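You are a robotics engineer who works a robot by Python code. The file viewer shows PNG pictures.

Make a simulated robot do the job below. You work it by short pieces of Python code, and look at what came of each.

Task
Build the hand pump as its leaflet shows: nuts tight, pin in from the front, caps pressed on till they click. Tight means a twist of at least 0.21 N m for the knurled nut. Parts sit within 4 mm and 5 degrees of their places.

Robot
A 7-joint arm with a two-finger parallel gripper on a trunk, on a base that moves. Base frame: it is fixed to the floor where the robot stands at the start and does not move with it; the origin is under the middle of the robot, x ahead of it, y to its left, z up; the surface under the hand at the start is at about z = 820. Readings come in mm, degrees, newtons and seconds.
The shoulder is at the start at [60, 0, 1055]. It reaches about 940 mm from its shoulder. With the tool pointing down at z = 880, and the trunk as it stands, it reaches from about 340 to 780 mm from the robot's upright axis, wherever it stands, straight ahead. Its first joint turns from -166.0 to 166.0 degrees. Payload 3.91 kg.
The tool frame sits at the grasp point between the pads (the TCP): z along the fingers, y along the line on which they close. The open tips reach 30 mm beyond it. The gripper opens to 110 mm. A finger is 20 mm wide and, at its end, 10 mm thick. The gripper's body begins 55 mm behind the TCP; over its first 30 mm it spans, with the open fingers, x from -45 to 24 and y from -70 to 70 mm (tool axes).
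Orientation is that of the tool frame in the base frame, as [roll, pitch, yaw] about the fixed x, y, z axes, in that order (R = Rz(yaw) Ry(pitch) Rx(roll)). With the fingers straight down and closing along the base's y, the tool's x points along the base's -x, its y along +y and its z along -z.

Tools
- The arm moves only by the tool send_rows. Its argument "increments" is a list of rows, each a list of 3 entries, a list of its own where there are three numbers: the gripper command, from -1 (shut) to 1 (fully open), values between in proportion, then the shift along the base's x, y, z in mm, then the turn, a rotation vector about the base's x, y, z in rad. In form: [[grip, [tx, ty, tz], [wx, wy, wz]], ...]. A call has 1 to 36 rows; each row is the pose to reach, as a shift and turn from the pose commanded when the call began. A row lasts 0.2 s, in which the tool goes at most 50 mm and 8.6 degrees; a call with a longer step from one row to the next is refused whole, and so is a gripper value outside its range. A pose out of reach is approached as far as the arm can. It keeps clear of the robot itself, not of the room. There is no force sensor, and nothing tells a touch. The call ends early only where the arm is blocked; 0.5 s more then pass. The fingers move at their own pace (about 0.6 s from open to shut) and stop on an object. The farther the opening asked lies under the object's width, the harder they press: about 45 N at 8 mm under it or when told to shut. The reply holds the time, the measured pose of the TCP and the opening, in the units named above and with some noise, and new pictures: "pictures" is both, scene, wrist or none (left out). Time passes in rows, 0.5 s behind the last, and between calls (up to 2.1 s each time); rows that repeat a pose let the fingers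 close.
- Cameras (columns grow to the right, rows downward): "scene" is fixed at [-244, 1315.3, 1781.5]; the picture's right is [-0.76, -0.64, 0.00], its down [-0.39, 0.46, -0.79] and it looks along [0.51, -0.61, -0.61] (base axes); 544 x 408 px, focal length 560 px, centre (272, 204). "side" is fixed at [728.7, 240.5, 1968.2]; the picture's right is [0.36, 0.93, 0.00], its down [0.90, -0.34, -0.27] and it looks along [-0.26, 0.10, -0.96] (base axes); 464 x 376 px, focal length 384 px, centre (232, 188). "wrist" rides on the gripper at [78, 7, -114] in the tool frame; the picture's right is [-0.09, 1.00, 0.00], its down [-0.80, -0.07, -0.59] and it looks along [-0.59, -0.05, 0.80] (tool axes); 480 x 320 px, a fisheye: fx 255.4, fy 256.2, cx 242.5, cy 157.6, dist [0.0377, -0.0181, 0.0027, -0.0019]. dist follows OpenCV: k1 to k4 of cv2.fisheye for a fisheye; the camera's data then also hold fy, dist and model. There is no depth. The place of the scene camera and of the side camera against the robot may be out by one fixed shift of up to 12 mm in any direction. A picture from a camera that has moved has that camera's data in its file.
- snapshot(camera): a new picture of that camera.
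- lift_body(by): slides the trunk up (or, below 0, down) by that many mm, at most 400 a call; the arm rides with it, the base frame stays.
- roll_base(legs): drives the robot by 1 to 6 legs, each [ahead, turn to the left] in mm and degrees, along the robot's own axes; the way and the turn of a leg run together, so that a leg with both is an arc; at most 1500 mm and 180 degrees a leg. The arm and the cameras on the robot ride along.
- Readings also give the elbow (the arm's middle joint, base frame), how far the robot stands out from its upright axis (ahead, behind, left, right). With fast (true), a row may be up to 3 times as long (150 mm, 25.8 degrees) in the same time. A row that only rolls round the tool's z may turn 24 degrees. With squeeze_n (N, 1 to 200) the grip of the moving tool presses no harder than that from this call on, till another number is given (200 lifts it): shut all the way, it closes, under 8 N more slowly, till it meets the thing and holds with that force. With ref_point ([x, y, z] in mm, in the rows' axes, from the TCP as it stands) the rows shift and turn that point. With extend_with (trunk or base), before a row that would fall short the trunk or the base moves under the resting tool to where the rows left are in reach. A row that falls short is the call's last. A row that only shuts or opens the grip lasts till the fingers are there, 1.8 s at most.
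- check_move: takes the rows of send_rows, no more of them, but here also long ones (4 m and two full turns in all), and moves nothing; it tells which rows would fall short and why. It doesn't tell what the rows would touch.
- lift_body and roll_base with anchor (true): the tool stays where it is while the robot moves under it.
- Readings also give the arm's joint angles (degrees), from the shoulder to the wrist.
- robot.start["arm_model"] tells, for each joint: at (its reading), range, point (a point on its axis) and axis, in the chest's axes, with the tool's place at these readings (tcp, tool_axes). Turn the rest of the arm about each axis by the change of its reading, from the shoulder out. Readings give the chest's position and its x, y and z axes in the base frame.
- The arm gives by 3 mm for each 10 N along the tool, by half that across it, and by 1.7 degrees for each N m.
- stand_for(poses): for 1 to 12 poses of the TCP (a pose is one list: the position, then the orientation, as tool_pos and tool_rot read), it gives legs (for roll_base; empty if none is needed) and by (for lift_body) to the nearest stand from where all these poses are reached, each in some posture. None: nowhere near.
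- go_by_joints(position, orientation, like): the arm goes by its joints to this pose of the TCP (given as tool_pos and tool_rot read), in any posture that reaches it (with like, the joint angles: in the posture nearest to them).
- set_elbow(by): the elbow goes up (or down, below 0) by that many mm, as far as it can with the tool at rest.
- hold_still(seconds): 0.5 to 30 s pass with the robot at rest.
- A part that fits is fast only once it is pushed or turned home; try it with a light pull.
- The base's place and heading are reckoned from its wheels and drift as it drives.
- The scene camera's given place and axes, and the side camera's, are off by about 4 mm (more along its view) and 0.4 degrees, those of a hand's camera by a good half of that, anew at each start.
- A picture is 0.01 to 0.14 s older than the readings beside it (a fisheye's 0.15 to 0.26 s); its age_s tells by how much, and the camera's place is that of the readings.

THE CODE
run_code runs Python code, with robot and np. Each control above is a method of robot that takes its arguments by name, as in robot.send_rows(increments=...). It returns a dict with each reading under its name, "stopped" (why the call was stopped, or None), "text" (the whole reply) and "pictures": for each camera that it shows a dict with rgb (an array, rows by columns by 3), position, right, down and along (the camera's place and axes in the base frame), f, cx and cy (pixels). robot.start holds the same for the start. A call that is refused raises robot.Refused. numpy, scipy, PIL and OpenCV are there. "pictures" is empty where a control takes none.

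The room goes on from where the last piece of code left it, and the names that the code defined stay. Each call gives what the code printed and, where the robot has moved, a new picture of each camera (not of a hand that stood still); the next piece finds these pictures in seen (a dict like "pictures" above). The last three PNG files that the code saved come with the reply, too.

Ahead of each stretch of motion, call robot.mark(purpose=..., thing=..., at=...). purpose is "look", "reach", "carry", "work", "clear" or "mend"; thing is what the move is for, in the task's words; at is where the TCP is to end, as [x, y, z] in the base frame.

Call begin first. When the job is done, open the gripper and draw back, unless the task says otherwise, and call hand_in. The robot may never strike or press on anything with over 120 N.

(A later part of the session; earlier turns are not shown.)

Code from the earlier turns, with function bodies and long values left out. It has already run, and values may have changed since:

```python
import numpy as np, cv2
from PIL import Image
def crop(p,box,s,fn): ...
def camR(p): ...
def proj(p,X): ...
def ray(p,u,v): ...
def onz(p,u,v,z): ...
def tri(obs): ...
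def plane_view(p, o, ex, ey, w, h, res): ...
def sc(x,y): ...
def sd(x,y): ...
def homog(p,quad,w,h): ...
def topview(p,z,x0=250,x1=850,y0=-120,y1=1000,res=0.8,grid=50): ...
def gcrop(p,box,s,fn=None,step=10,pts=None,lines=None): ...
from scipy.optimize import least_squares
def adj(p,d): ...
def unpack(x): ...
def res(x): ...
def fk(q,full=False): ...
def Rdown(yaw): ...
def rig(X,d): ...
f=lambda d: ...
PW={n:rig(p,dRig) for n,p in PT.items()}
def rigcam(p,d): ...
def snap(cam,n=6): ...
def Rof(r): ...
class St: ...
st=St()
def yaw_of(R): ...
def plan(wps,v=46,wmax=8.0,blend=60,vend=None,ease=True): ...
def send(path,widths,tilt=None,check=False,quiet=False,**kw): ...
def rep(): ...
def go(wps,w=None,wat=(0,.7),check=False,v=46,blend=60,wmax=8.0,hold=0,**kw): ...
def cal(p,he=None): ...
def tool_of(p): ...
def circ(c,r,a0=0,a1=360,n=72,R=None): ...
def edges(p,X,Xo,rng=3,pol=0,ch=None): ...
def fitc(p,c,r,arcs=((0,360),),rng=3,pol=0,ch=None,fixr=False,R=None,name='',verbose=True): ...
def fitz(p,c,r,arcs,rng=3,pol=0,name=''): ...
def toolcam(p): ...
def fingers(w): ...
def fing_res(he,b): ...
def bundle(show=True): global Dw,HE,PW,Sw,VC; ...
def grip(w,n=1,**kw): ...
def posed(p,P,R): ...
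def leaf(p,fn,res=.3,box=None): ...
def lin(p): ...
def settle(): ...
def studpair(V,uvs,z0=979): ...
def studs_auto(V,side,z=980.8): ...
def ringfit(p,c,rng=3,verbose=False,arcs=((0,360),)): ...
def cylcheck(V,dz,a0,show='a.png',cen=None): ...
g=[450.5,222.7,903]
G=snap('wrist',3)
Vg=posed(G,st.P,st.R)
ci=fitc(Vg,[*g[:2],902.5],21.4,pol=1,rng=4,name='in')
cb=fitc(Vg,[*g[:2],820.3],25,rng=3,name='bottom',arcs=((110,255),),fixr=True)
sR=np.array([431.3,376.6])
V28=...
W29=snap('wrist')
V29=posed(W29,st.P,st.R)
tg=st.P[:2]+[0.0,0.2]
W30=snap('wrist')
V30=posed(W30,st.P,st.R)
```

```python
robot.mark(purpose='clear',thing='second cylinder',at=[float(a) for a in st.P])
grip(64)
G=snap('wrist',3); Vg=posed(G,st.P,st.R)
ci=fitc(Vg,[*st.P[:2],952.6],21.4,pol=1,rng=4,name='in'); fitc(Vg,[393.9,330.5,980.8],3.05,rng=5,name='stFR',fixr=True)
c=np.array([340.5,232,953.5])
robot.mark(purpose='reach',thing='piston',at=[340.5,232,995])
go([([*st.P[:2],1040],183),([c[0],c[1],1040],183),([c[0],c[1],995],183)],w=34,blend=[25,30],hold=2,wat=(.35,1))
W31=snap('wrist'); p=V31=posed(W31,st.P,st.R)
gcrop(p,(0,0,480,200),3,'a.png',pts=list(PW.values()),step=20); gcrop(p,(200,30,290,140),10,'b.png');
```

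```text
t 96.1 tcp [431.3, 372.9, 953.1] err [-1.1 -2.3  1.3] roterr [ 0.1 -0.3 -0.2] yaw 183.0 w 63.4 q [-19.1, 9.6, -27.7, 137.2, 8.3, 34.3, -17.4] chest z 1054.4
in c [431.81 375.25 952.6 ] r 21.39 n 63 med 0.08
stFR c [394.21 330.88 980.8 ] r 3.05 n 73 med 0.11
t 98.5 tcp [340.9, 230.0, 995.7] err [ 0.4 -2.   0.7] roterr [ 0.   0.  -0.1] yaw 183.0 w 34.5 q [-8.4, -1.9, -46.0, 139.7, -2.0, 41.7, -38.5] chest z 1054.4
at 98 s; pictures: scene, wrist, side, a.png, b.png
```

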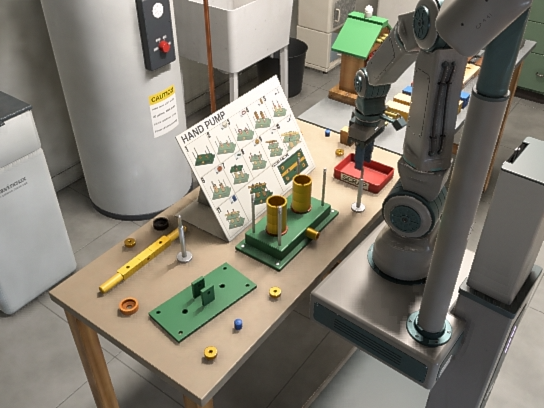

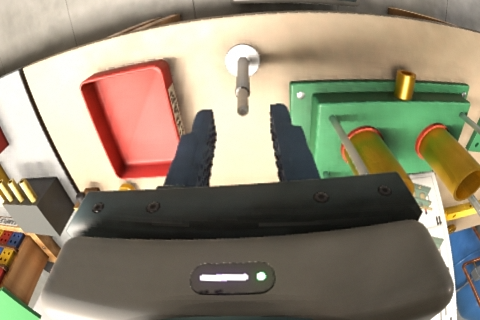

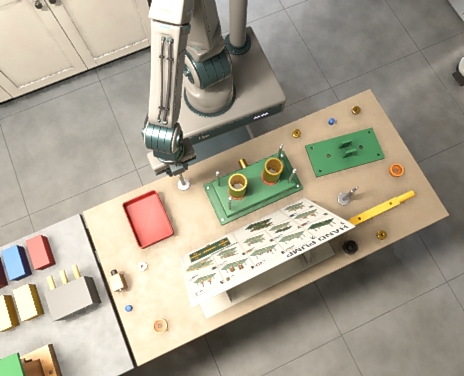

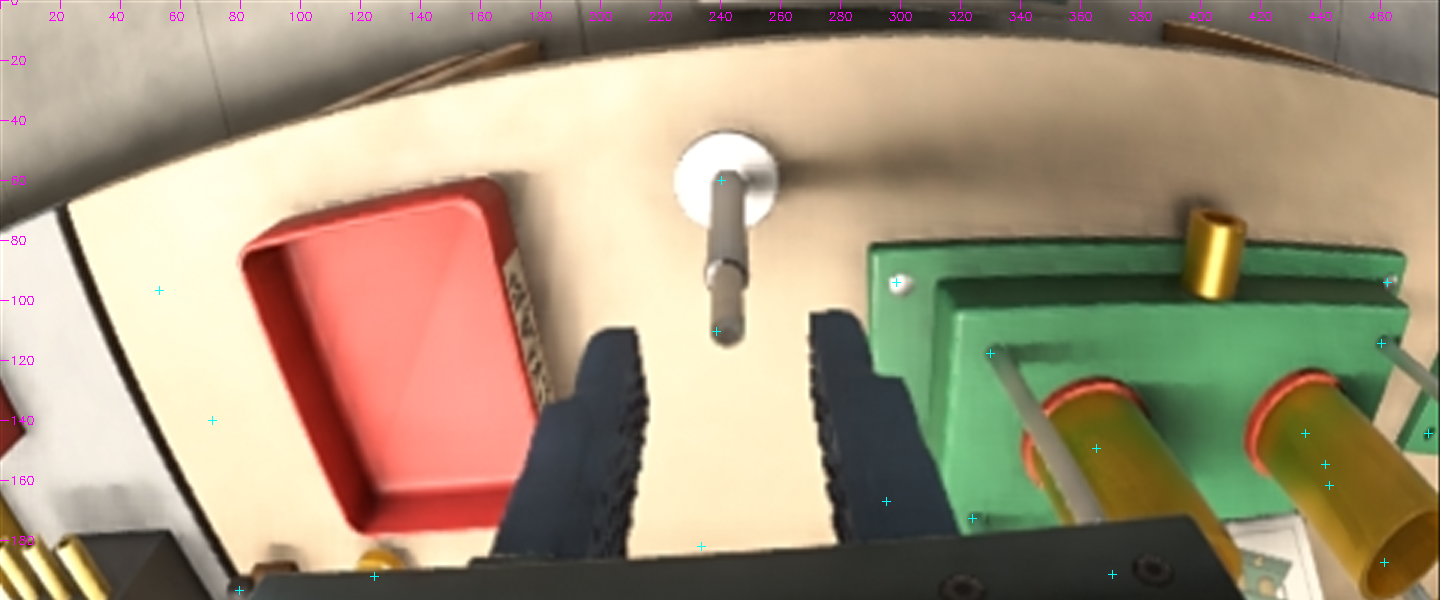

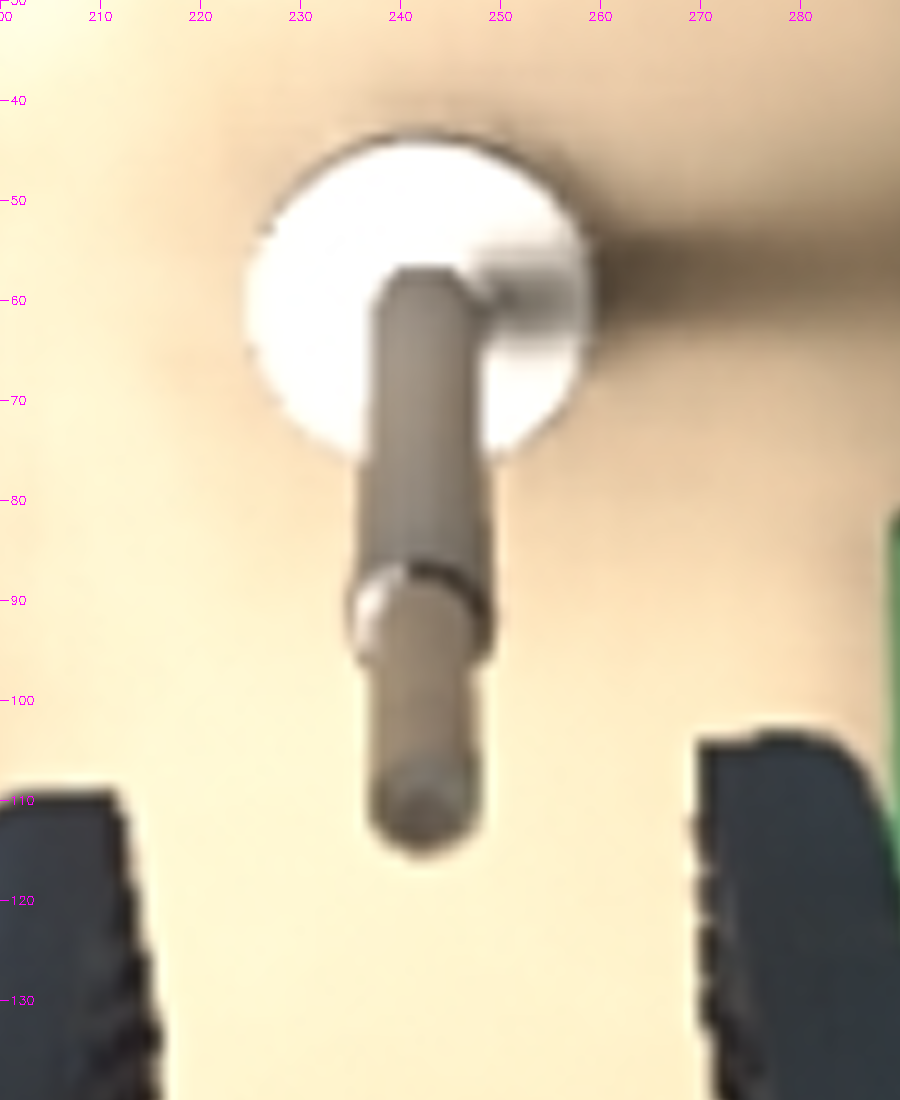

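```python
p=V31
dsk=fitc(p,onz(p,242,60.5,824.5),19,pol=-1,ch=(0,0,1),name='disc')
def zon(p,xy,u,v):
    s=least_squares(lambda z:proj(p,[*xy,z[0]])-[u,v],[930.]); return s.x[0].round(1),s.fun.round(1)
print('shoulder',zon(p,dsk[0][:2],242.2,92.5),'top',zon(p,dsk[0][:2],242.4,111))
print(onz(p,242.2,92.5,922),onz(p,242.4,111,953.5))
g=[dsk[0][0],dsk[0][1],927]
robot.mark(purpose='reach',thing='piston',at=[float(a) for a in g])
go([([g[0],g[1],975],None),(g,183)],w=26,v=26,blend=10,hold=2)
W32=snap('wrist'); p=V32=posed(W32,st.P,st.R)
dsk2=fitc(p,dsk[0],19,pol=-1,ch=(0,0,1),name='disc',rng=4)
gcrop(p,(190,50,300,200),7,'a.png',lines=[circ(*dsk2)]);
```

```text
disc c [340.61 231.65 824.5 ] r 19.09 n 64 med 0.12
shoulder (np.float64(919.2), array([-0.5, -0. ])) top (np.float64(952.3), array([-0.9, -0. ]))
[339.49 232.08 922.  ] [340.03 232.27 953.5 ]
t 99.9 tcp [340.3, 230.1, 927.3] err [-0.3 -1.6  0.3] roterr [ 0.  -0.1 -0.1] yaw 183.0 w 26.5 q [-1.7, 11.7, -42.8, 143.8, 17.0, 28.5, -57.9] chest z 1054.4
disc c [339.65 232.96 824.5 ] r 19.11 n 61 med 0.18
at 100 s; pictures: scene, wrist, side, a.png
```

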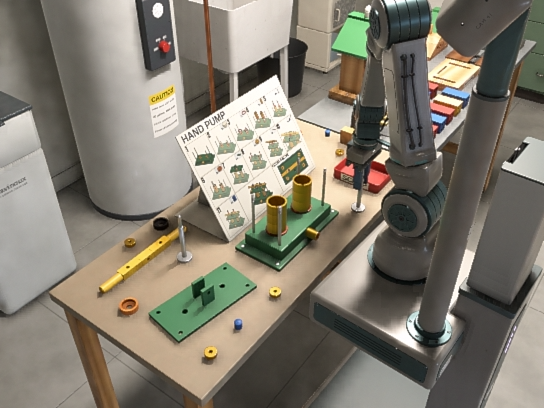

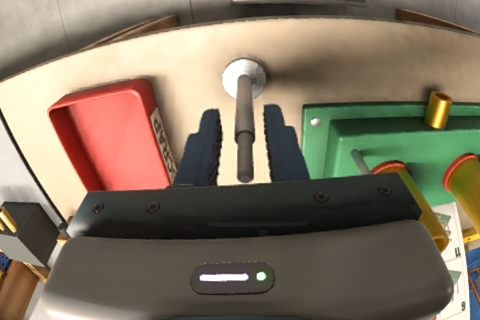

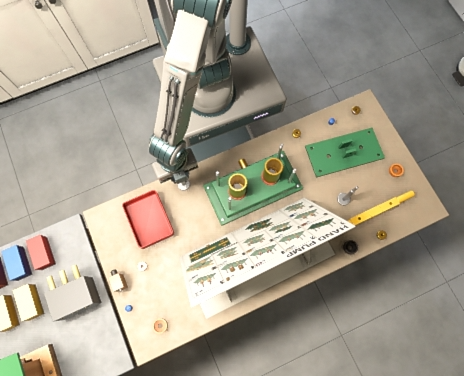

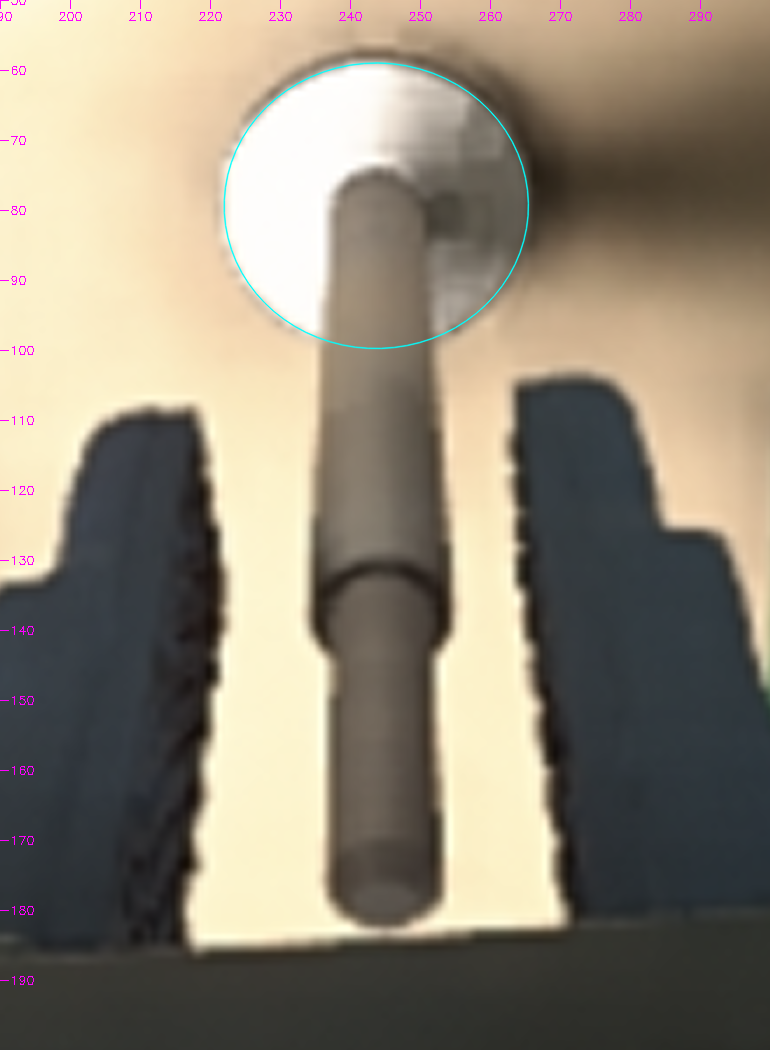

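```python
go([([st.P[0]-.5,st.P[1]+1.2,927],183)],w=20)
grip(0,squeeze_n=20)
G=snap('wrist',3); Vg=posed(G,st.P,st.R); d3=fitc(Vg,dsk2[0],19,pol=-1,ch=(0,0,1),name='disc',rng=4); print(st.P)
crop(G,(190,50,300,200),4,'b.png')
cR=np.array([431.6,375.3]); off=d3[0][:2]-st.P[:2]
if 7<st.last['gripper_width']<13:
    t=cR-off
    robot.mark(purpose='carry',thing='piston',at=[float(t[0]),float(t[1]),990])
    go([([*st.P[:2],1110],183),([*t,1110],183),([*t,1072],183)],blend=[35,22],hold=3)
    W33=snap('wrist'); p=V33=posed(W33,st.P,st.R)
    d4=fitc(p,[*cR,st.P[2]-102.5],19,pol=-1,ch=(0,0,1),name='disc',rng=3)
    gcrop(p,(190,40,300,200),7,'a.png',lines=[circ(*d4),circ([*cR,952.6],21.4),circ([*cR,952.6],25)]);
```

```text
t 100.9 tcp [339.6, 230.9, 926.7] err [-0.5 -2.  -0.3] roterr [ 0.  -0.1 -0.1] yaw 183.0 w 20.6 q [-1.9, 11.5, -42.8, 144.0, 16.8, 28.4, -57.6] chest z 1054.4
t 101.9 tcp [340.0, 231.1, 926.6] err [-0.1 -1.8 -0.4] roterr [ 0.  -0.1 -0.1] yaw 183.0 w 11.4 q [-2.0, 11.5, -42.8, 144.0, 16.9, 28.4, -57.6] chest z 1054.4
disc c [339.31 232.12 824.5 ] r 18.97 n 63 med 0.14
[340.11 232.85 927.  ]
t 104.6 tcp [431.4, 374.4, 1071.8] err [-1.  -1.6 -0.2] roterr [ 0.  -0.1 -0.1] yaw 183.0 w 11.4 q [-19.4, -4.7, -24.5, 127.5, -2.3, 56.6, -6.2] chest z 1053.9
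disc c [431.47 375.44 969.5 ] r 19.22 n 63 med 0.12
at 105 s; pictures: scene, wrist, side, b.png, a.png
```

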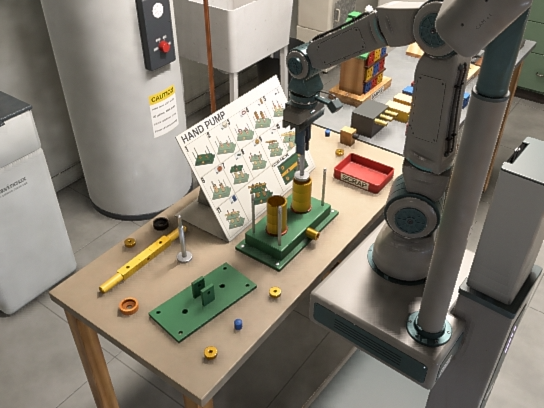

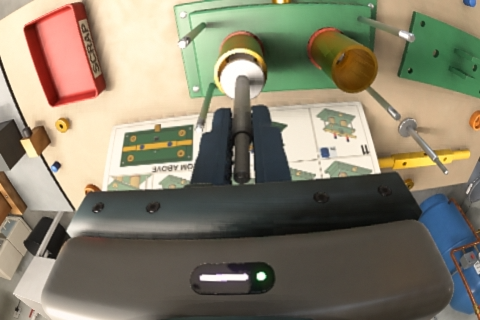

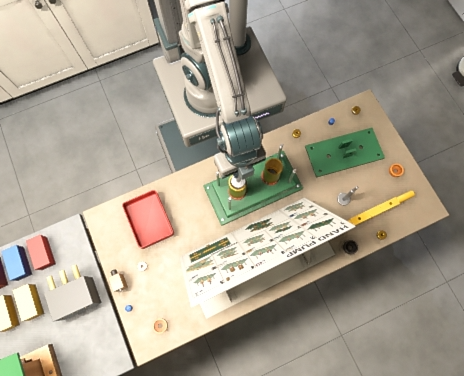

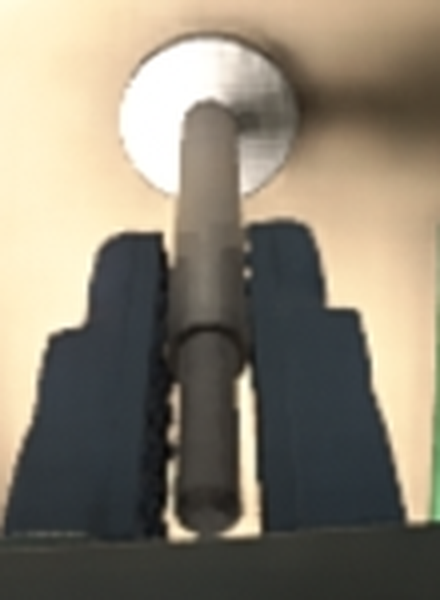

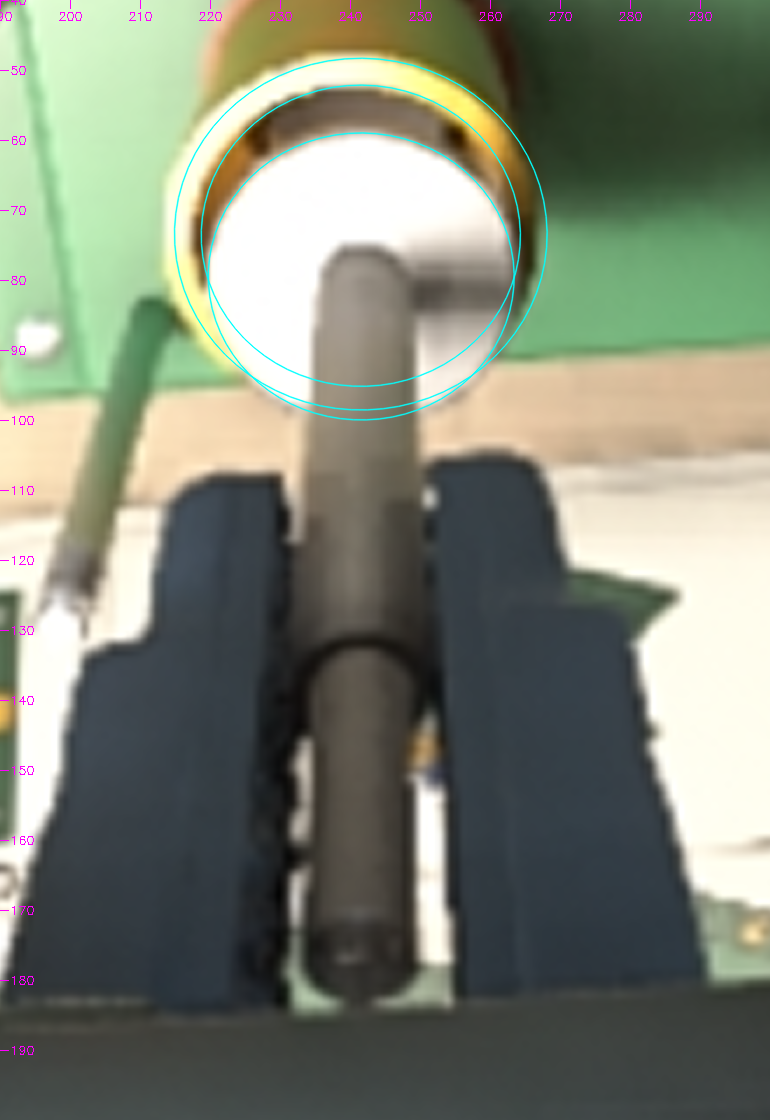

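```python
tg=st.P[:2]+[0,-1.2]
go([([*tg,1064],183),([*tg,996],183)],v=16,blend=3,hold=2)
W34=snap('wrist'); p=V34=posed(W34,st.P,st.R)
ci=fitc(p,[*cR,952.6],21.4,pol=1,rng=3,name='rim in',arcs=((110,250),),fixr=True)
co=fitc(p,ci[0],25,pol=-1,rng=2,name='rim out',arcs=((105,255),),fixr=True)
print('disc centre',st.P[:2]+(d4[0][:2]-t))
gcrop(p,(190,50,300,200),7,'a.png',lines=[circ(*ci),circ(*co)]);
```

```text
t 106.5 tcp [430.8, 373.0, 997.2] err [-1.6 -1.8  1.2] roterr [ 0.  -0.1 -0.1] yaw 183.0 w 11.4 q [-17.9, 3.0, -25.3, 134.4, 1.9, 42.7, -11.1] chest z 1053.9
rim in c [432.08 375.68 952.6 ] r 21.4 n 26 med 0.1
rim out c [431.9  375.58 952.6 ] r 25 n 27 med 0.12
disc centre [431.47 374.24]
at 107 s; pictures: scene, wrist, side, a.png
```

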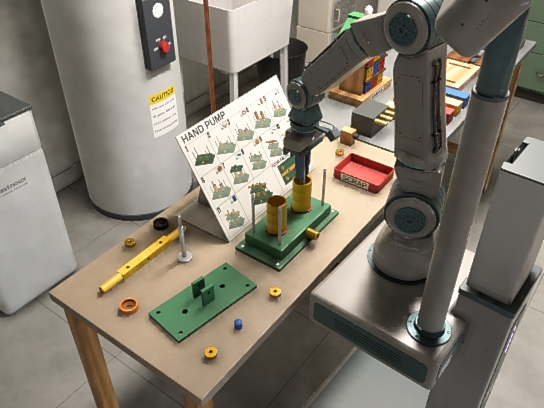

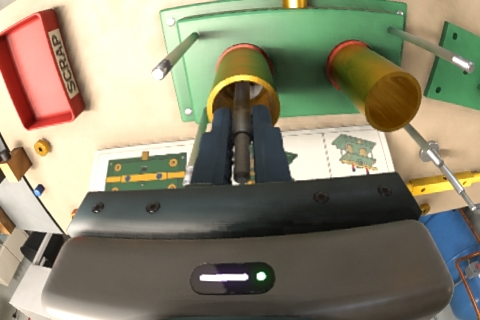

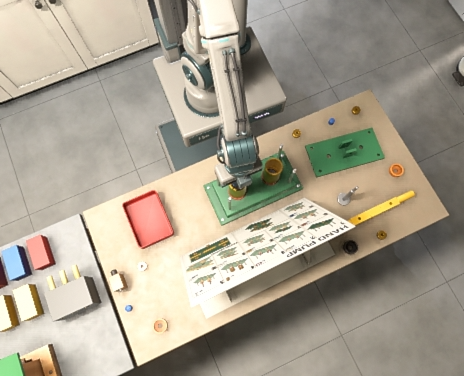

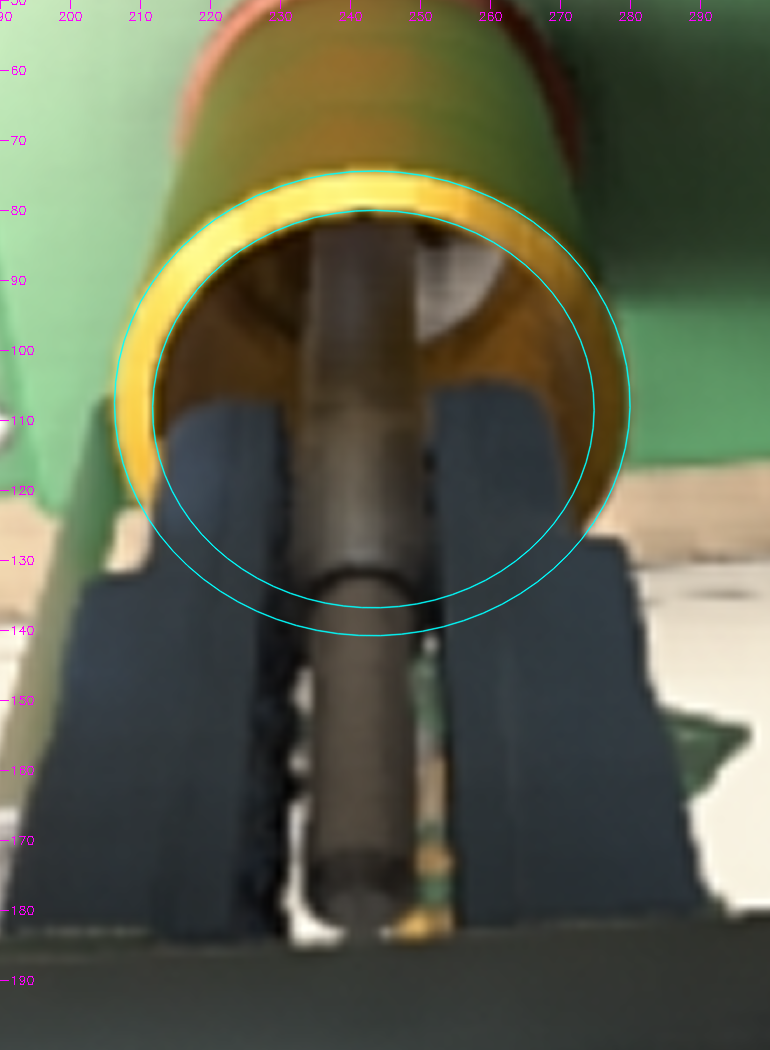

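```python
tg=st.P[:2]+[0.3,0.9]
go([([*tg,994],183),([*tg,989.3],183)],v=3.5,blend=1,hold=1)
W35=snap('wrist'); p=V35=posed(W35,st.P,st.R)
co=fitc(p,[432,375.6,952.6],25,pol=-1,rng=3,name='rim out',arcs=((105,255),),fixr=True)
fitc(V34,[393.9,330.5,980.8],3.05,rng=5,name='stFR before',fixr=True);fitc(V35,[393.9,330.5,980.8],3.05,rng=5,name='stFR',fixr=True)
robot.mark(purpose='clear',thing='piston',at=[float(a) for a in st.P])
grip(30)
W36=snap('wrist'); p=V36=posed(W36,st.P,st.R)
co=fitc(p,[432,375.6,952.6],25,pol=-1,rng=3,name='rim out',arcs=((105,255),),fixr=True);fitc(V36,[393.9,330.5,980.8],3.05,rng=5,name='stFR',fixr=True)
Image.fromarray(np.concatenate([gcrop(V35,(195,60,290,200),7),gcrop(V36,(195,60,290,200),7)],1)).save('a.png')
```

```text
t 107.2 tcp [430.7, 372.5, 993.2] err [-2.  -3.2  3.9] roterr [ 0.  -0.3 -0.1] yaw 183.0 w 11.4 q [-17.8, 3.6, -25.2, 134.5, 2.4, 42.0, -11.6] chest z 1054.2
rim out c [430.53 375.35 952.6 ] r 25 n 28 med 0.17
stFR before c [394.29 331.18 980.8 ] r 3.05 n 73 med 0.15
stFR c [392.87 332.23 980.8 ] r 3.05 n 73 med 0.24
t 107.9 tcp [431.8, 373.9, 988.7] err [-0.9 -1.8 -0.6] roterr [ 0.  -0.3 -0.2] yaw 183.0 w 30.3 q [-17.7, 4.0, -25.2, 134.8, 2.7, 41.3, -11.8] chest z 1053.8
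rim out c [431.52 375.17 952.6 ] r 25 n 25 med 0.09
stFR c [393.92 330.4  980.8 ] r 3.05 n 71 med 0.14
at 108 s; pictures: scene, wrist, side, a.png
```

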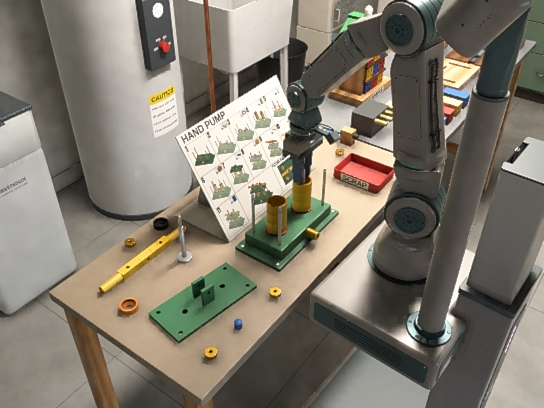

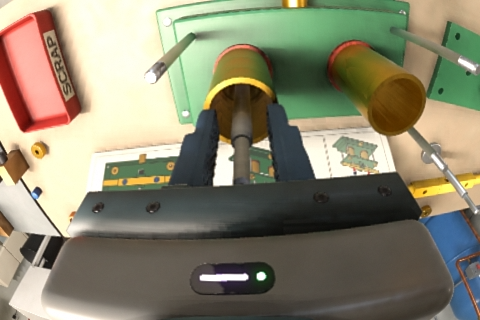

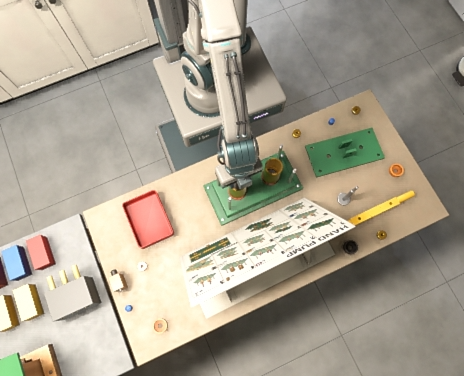

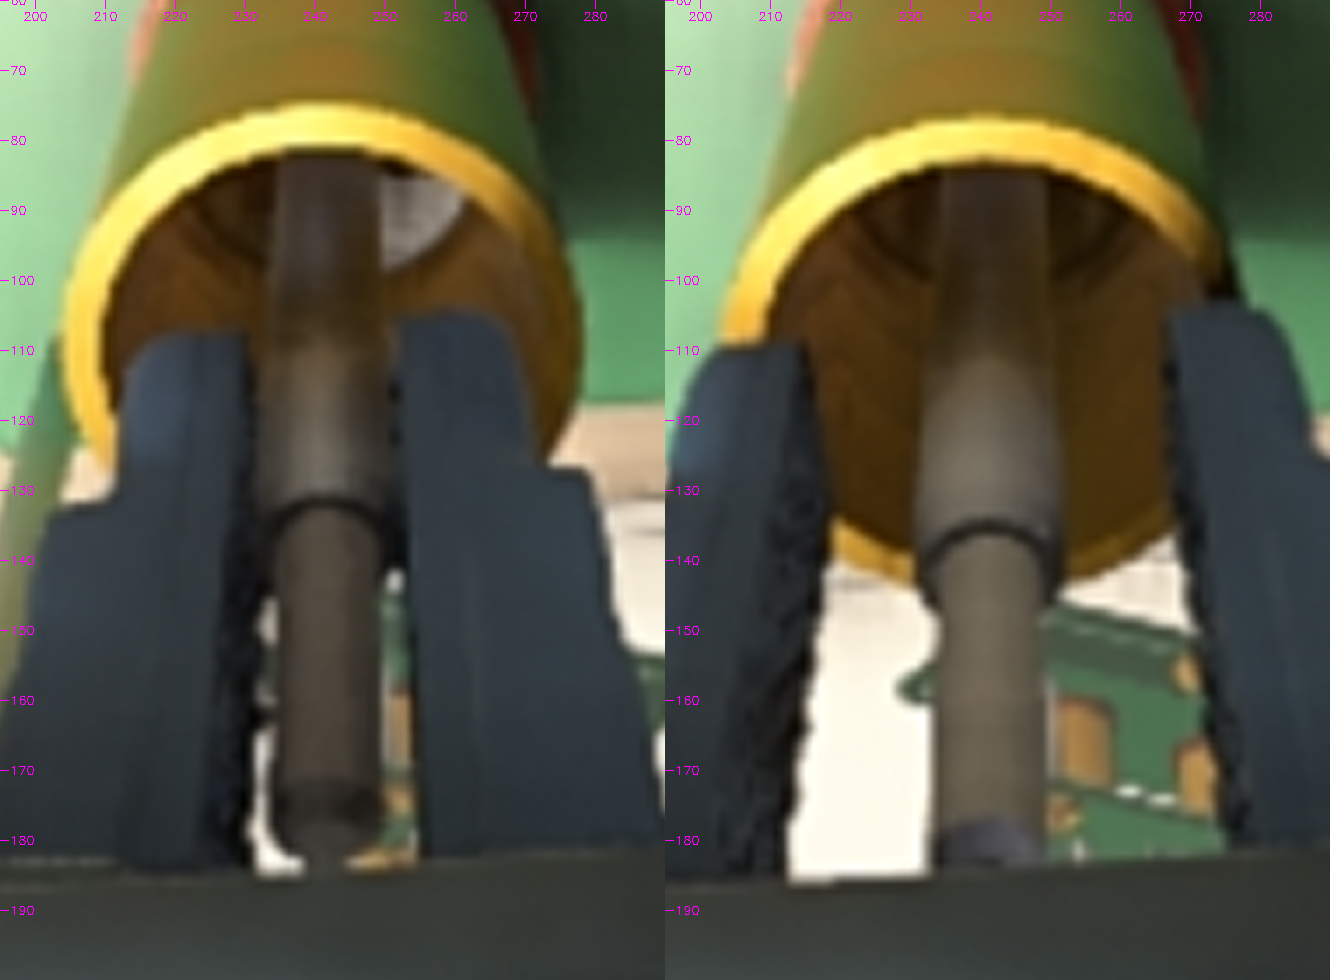

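```python
c=np.array([566,674,952.5])
robot.mark(purpose='reach',thing='second piston',at=[566,674,995])
go([([*st.P[:2],1078],183),([500,600,1070],183),([c[0],c[1],1045],183),([c[0],c[1],995],183)],w=34,blend=[20,50,30],hold=2,wat=(.35,1))
W37=snap('wrist'); p=V37=posed(W37,st.P,st.R)
dsk=fitc(p,[566,674,824.5],19,name='disc',rng=4,pol=-1,ch=(0,0,1))
gcrop(p,(0,0,480,200),3,'a.png',pts=list(PW.values()),step=20); gcrop(p,(200,30,290,140),8,'b.png',lines=[circ(*dsk)],pts=[[*dsk[0][:2],919.5],[*dsk[0][:2],952.5]]);
```

```text
t 110.7 tcp [566.1, 672.4, 996.0] err [ 0.1 -1.6  1. ] roterr [ 0.  -0.2 -0.2] yaw 183.0 w 33.6 q [-36.6, 29.1, -9.3, 95.9, 5.4, 55.1, 23.0] chest z 1053.7
disc c [566.87 673.62 824.5 ] r 19.09 n 64 med 0.17
at 111 s; pictures: scene, wrist, side, a.png, b.png
```

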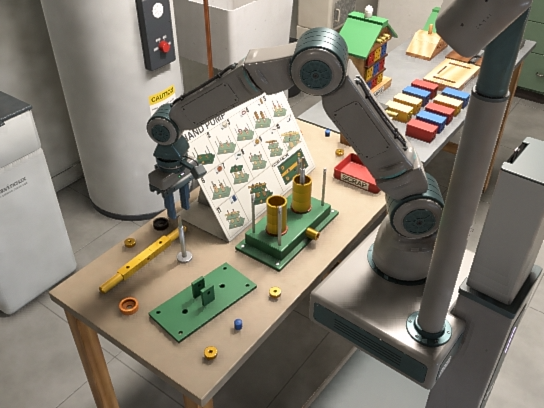

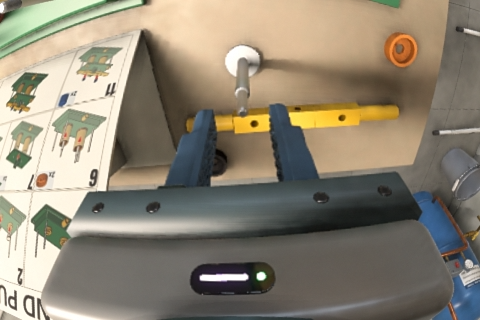

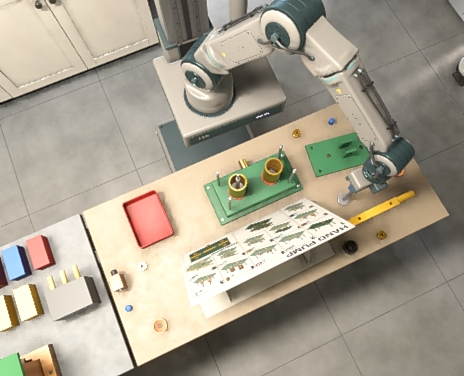

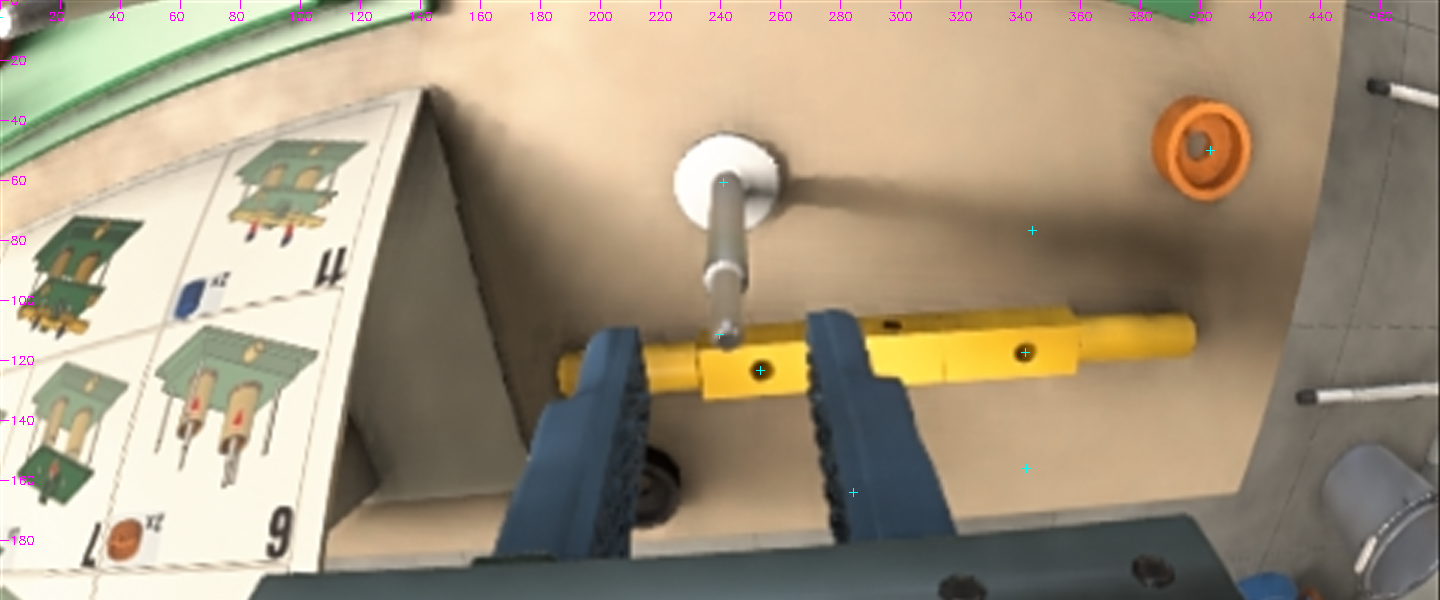

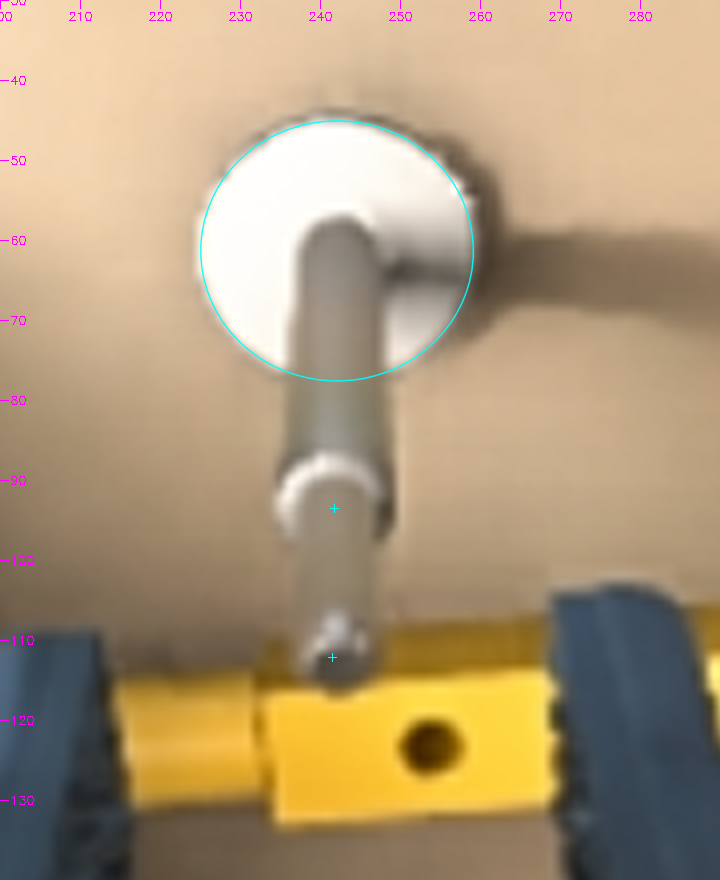

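```python
leaf(V37,'a.png',.13,(0,100,170,230))
g=[dsk[0][0]-.3,dsk[0][1]+.6,927]
robot.mark(purpose='reach',thing='second piston',at=[float(a) for a in g])
go([([g[0],g[1],975],None),(g,183)],w=24,v=26,blend=10)
grip(0,squeeze_n=20)
G=snap('wrist',6); Vg=posed(G,st.P,st.R); d3=fitc(Vg,dsk[0],19,pol=-1,ch=(0,0,1),name='disc',rng=4); print(st.P)
gcrop(Vg,(190,50,300,200),4,'b.png',lines=[circ(*d3)]); leaf(Vg,'c.png',.13,(0,100,170,230))
```

```text
t 112.2 tcp [566.6, 672.7, 926.7] err [ 0.  -1.5 -0.3] roterr [ 0.  -0.2 -0.2] yaw 183.0 w 23.8 q [-35.8, 34.8, -8.3, 99.1, 6.4, 46.4, 22.3] chest z 1053.7
t 113.5 tcp [566.5, 672.5, 926.6] err [-0.1 -1.7 -0.4] roterr [-0.1 -0.2 -0.2] yaw 183.0 w 11.5 q [-35.8, 34.8, -8.3, 99.2, 6.3, 46.3, 22.4] chest z 1053.7
disc c [567.44 674.05 824.5 ] r 19.27 n 64 med 0.15
[566.57 674.22 927.  ]
at 113 s; pictures: scene, wrist, side, a.png, b.png, c.png
```

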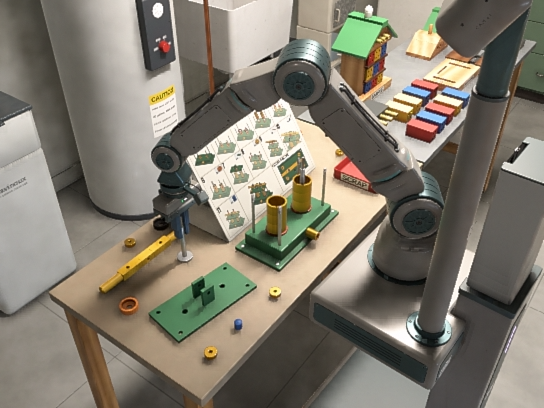

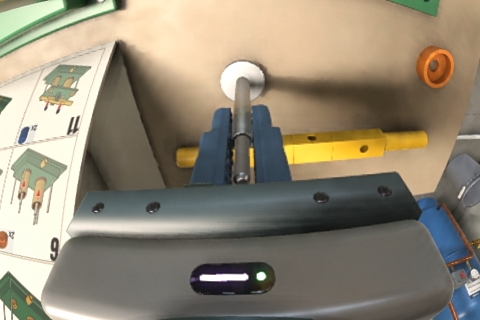

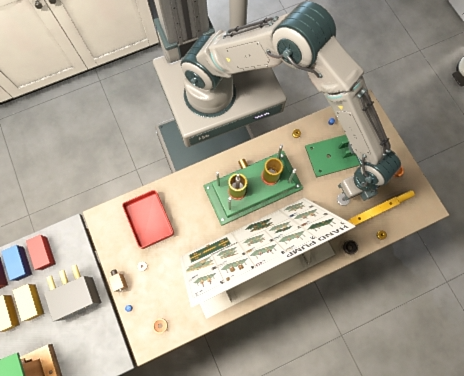

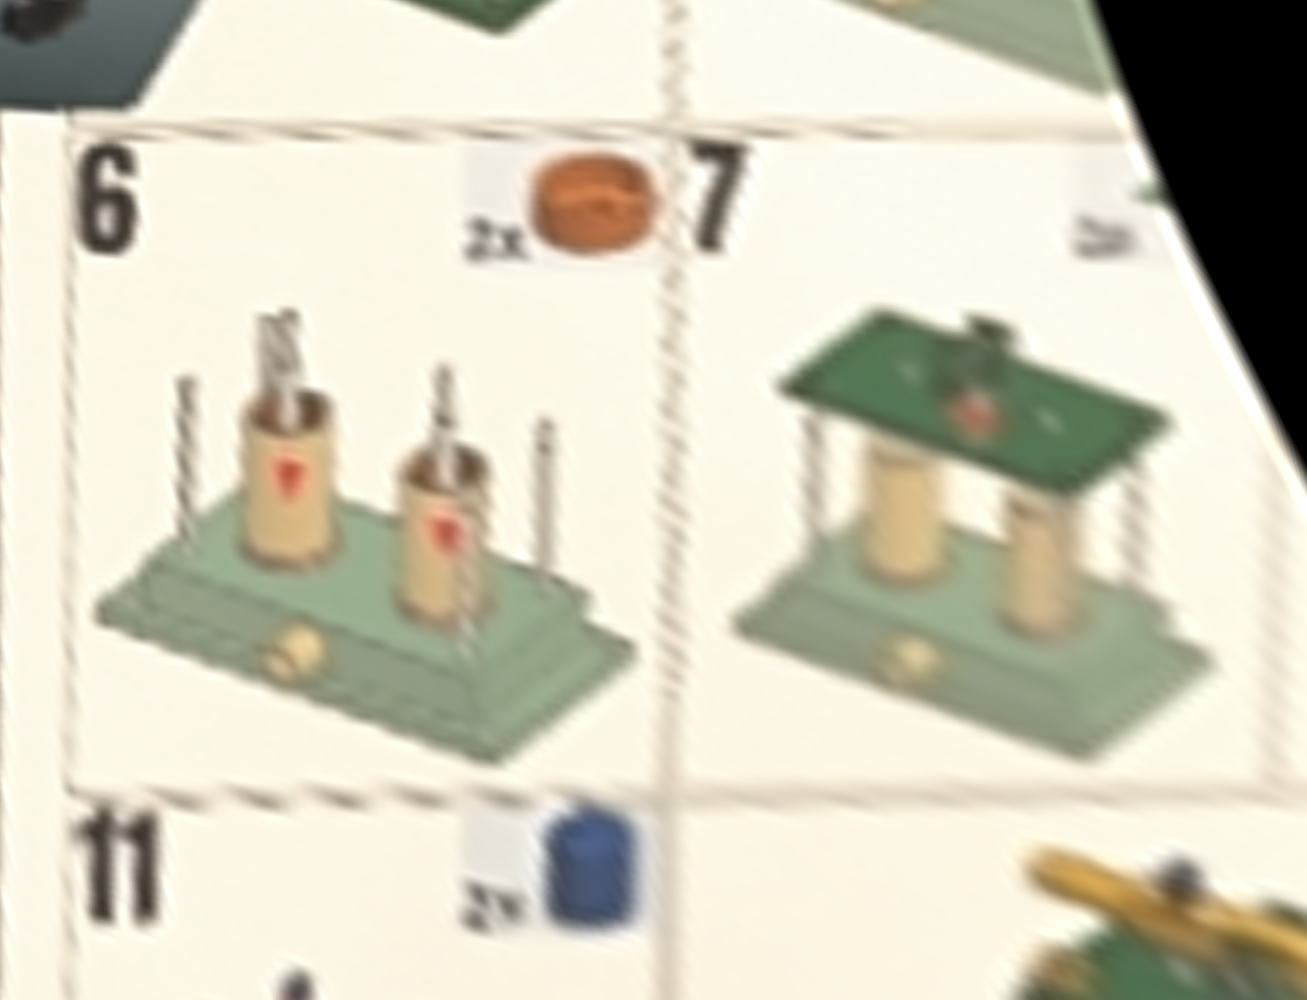

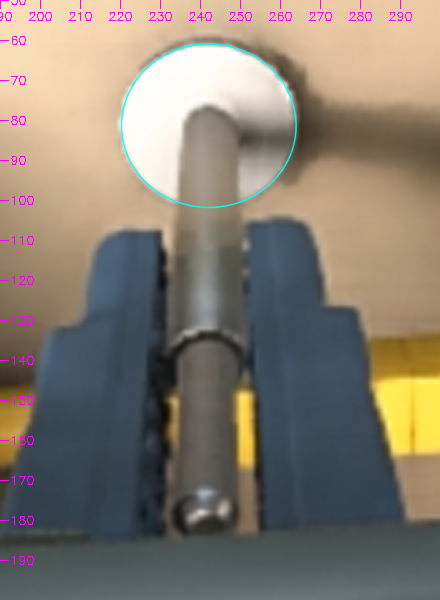

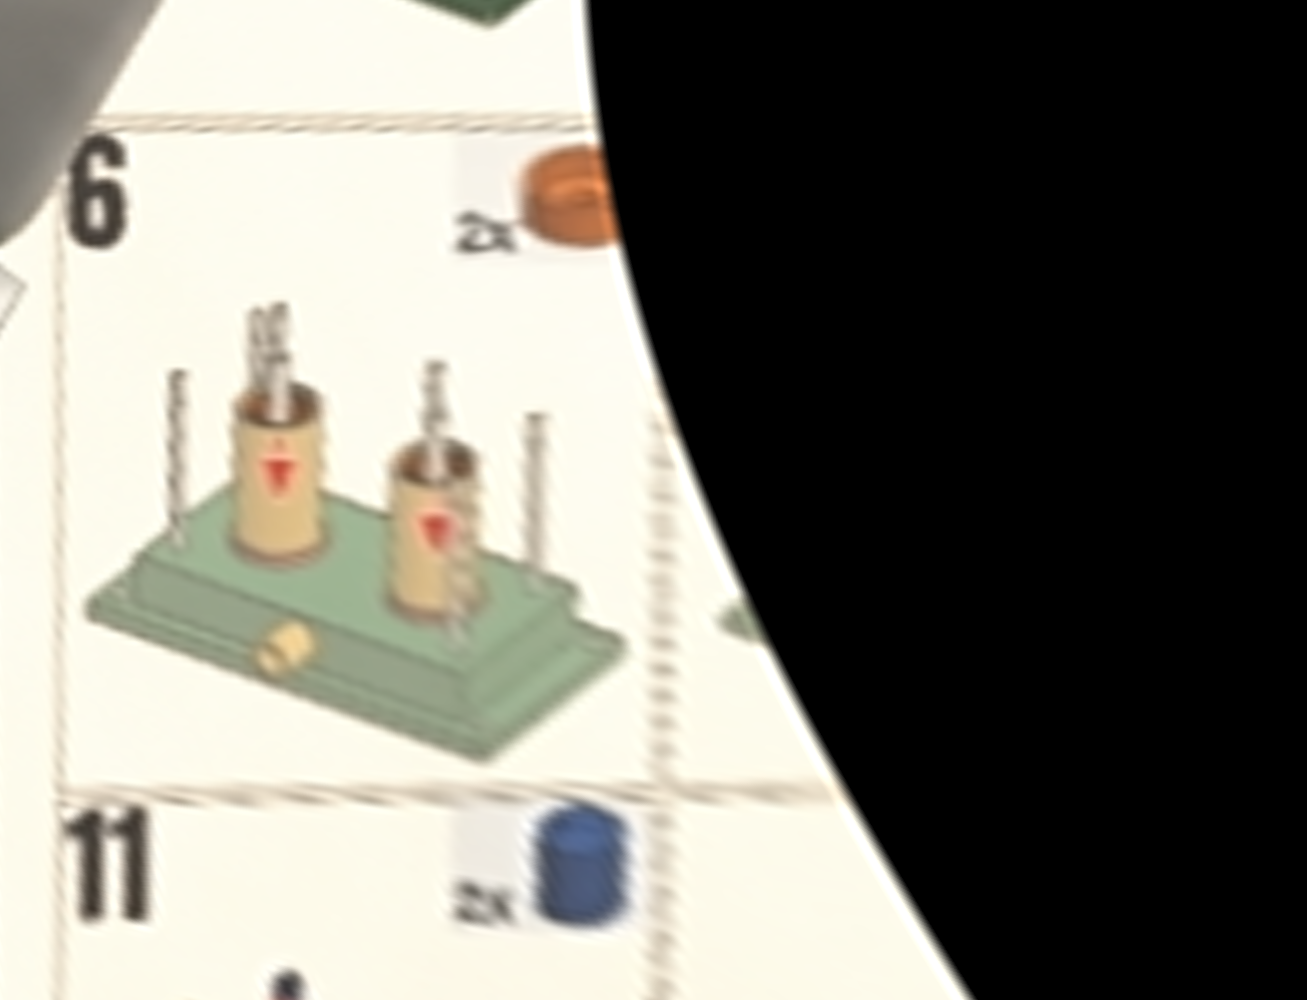

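```python
cL=np.array([424.9,484.5]); off=d3[0][:2]-st.P[:2]; t=cL-off
robot.mark(purpose='carry',thing='second piston',at=[float(t[0]),float(t[1]),993])
go([([*st.P[:2],1110],183),([*t,1110],183),([*t,1072],183)],blend=[50,22],hold=3)
W38=snap('wrist'); p=V38=posed(W38,st.P,st.R)
d4=fitc(p,[*cL,st.P[2]-102.5],19,pol=-1,ch=(0,0,1),name='disc',rng=3)
co=fitc(p,[*cL,952.6],25,pol=-1,rng=3,name='rim out',arcs=((105,255),),fixr=True)
gcrop(p,(190,40,300,200),7,'a.png',lines=[circ(*d4),circ(*co)]);
```

```text
t 116.3 tcp [423.9, 485.5, 1071.2] err [-0.1  0.8 -0.8] roterr [ 0.  -0.2 -0.2] yaw 183.0 w 11.5 q [-28.4, -4.6, -14.4, 127.8, -1.4, 56.6, 12.5] chest z 1053.7
disc c [424.81 484.5  969.5 ] r 19.3 n 64 med 0.2
rim out c [426.44 484.46 952.6 ] r 25 n 28 med 0.1
at 116 s; pictures: scene, wrist, side, a.png
```

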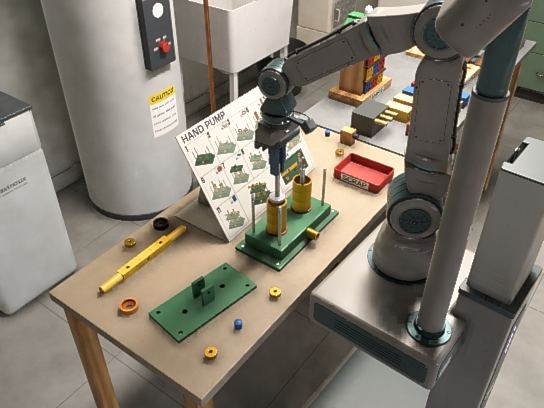

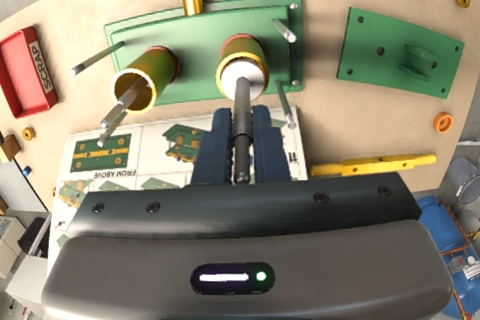

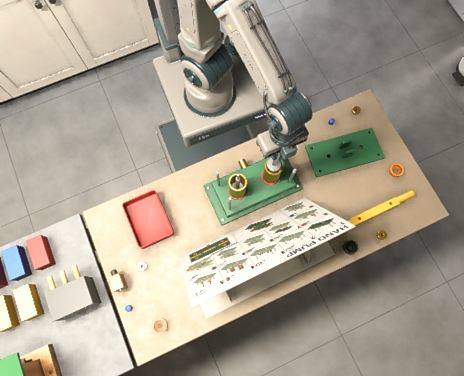

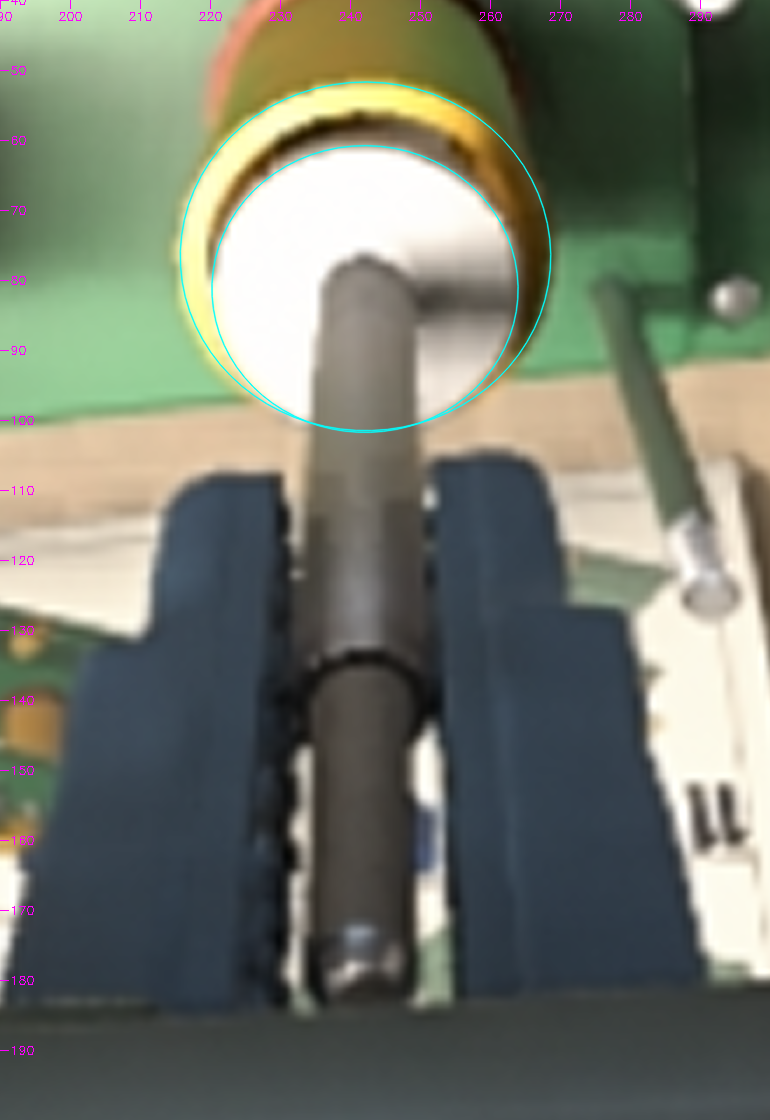

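```python
off=d4[0][:2]-st.P[:2]
tg=st.P[:2]+[1.2,0]
go([([*tg,1064],183),([*tg,998],183)],v=16,blend=3,hold=2)
W39=snap('wrist'); p=V39=posed(W39,st.P,st.R)
ci=fitc(p,[*cL,952.6],21.4,pol=1,rng=3,name='rim in',arcs=((110,250),),fixr=True)
co=fitc(p,ci[0],25,pol=-1,rng=2,name='rim out',arcs=((105,255),),fixr=True)
print('disc centre',st.P[:2]+off); fitc(p,[383.5,525,980.8],3.05,rng=5,name='stFL',fixr=True)
d=np.clip((ci[0]+co[0])[:2]/2-(st.P[:2]+off),-1.5,1.5)*.8; tg=st.P[:2]+d
go([([*tg,996],183),([*tg,991],183)],v=3.5,blend=1,hold=1)
W40=snap('wrist'); V40=posed(W40,st.P,st.R); fitc(V40,[383.5,525,980.8],3.05,rng=5,name='stFL',fixr=True)
robot.mark(purpose='clear',thing='second piston',at=[float(a) for a in st.P])
grip(30)
W41=snap('wrist'); p=V41=posed(W41,st.P,st.R)
co=fitc(p,[*cL,952.6],25,pol=-1,rng=3,name='rim out',arcs=((105,255),),fixr=True);fitc(p,[383.5,525,980.8],3.05,rng=5,name='stFL',fixr=True)
Image.fromarray(np.concatenate([gcrop(V40,(195,60,290,200),7),gcrop(V41,(195,60,290,200),7,pts=[[*co[0][:2],z] for z in (986,1019)])],1)).save('a.png')
```

```text
t 118.0 tcp [424.9, 482.7, 998.7] err [-0.3 -2.   0.7] roterr [ 0.  -0.2 -0.3] yaw 183.0 w 11.5 q [-27.3, 2.6, -14.8, 134.2, 1.0, 43.1, 9.6] chest z 1053.7
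rim in c [426.03 486.25 952.6 ] r 21.4 n 26 med 0.08
rim out c [425.78 486.24 952.6 ] r 25 n 28 med 0.09
disc centre [426.01 484.5 ]
stFL c [383.4  525.88 980.8 ] r 3.05 n 67 med 0.14
t 119.1 tcp [424.2, 484.3, 994.4] err [-0.9 -1.6  3.4] roterr [ 0.  -0.1 -0.2] yaw 183.0 w 11.5 q [-27.4, 3.4, -14.6, 134.4, 1.2, 42.2, 9.6] chest z 1053.8
stFL c [382.76 524.82 980.8 ] r 3.05 n 68 med 0.1
t 119.8 tcp [425.0, 484.9, 990.4] err [-0.1 -1.  -0.6] roterr [-0.1 -0.1 -0.2] yaw 183.0 w 29.5 q [-27.4, 3.8, -14.6, 134.6, 1.3, 41.7, 9.6] chest z 1053.6
rim out c [426.09 485.26 952.6 ] r 25 n 25 med 0.11
stFL c [383.54 525.52 980.8 ] r 3.05 n 69 med 0.2
at 120 s; pictures: scene, wrist, side, a.png
```

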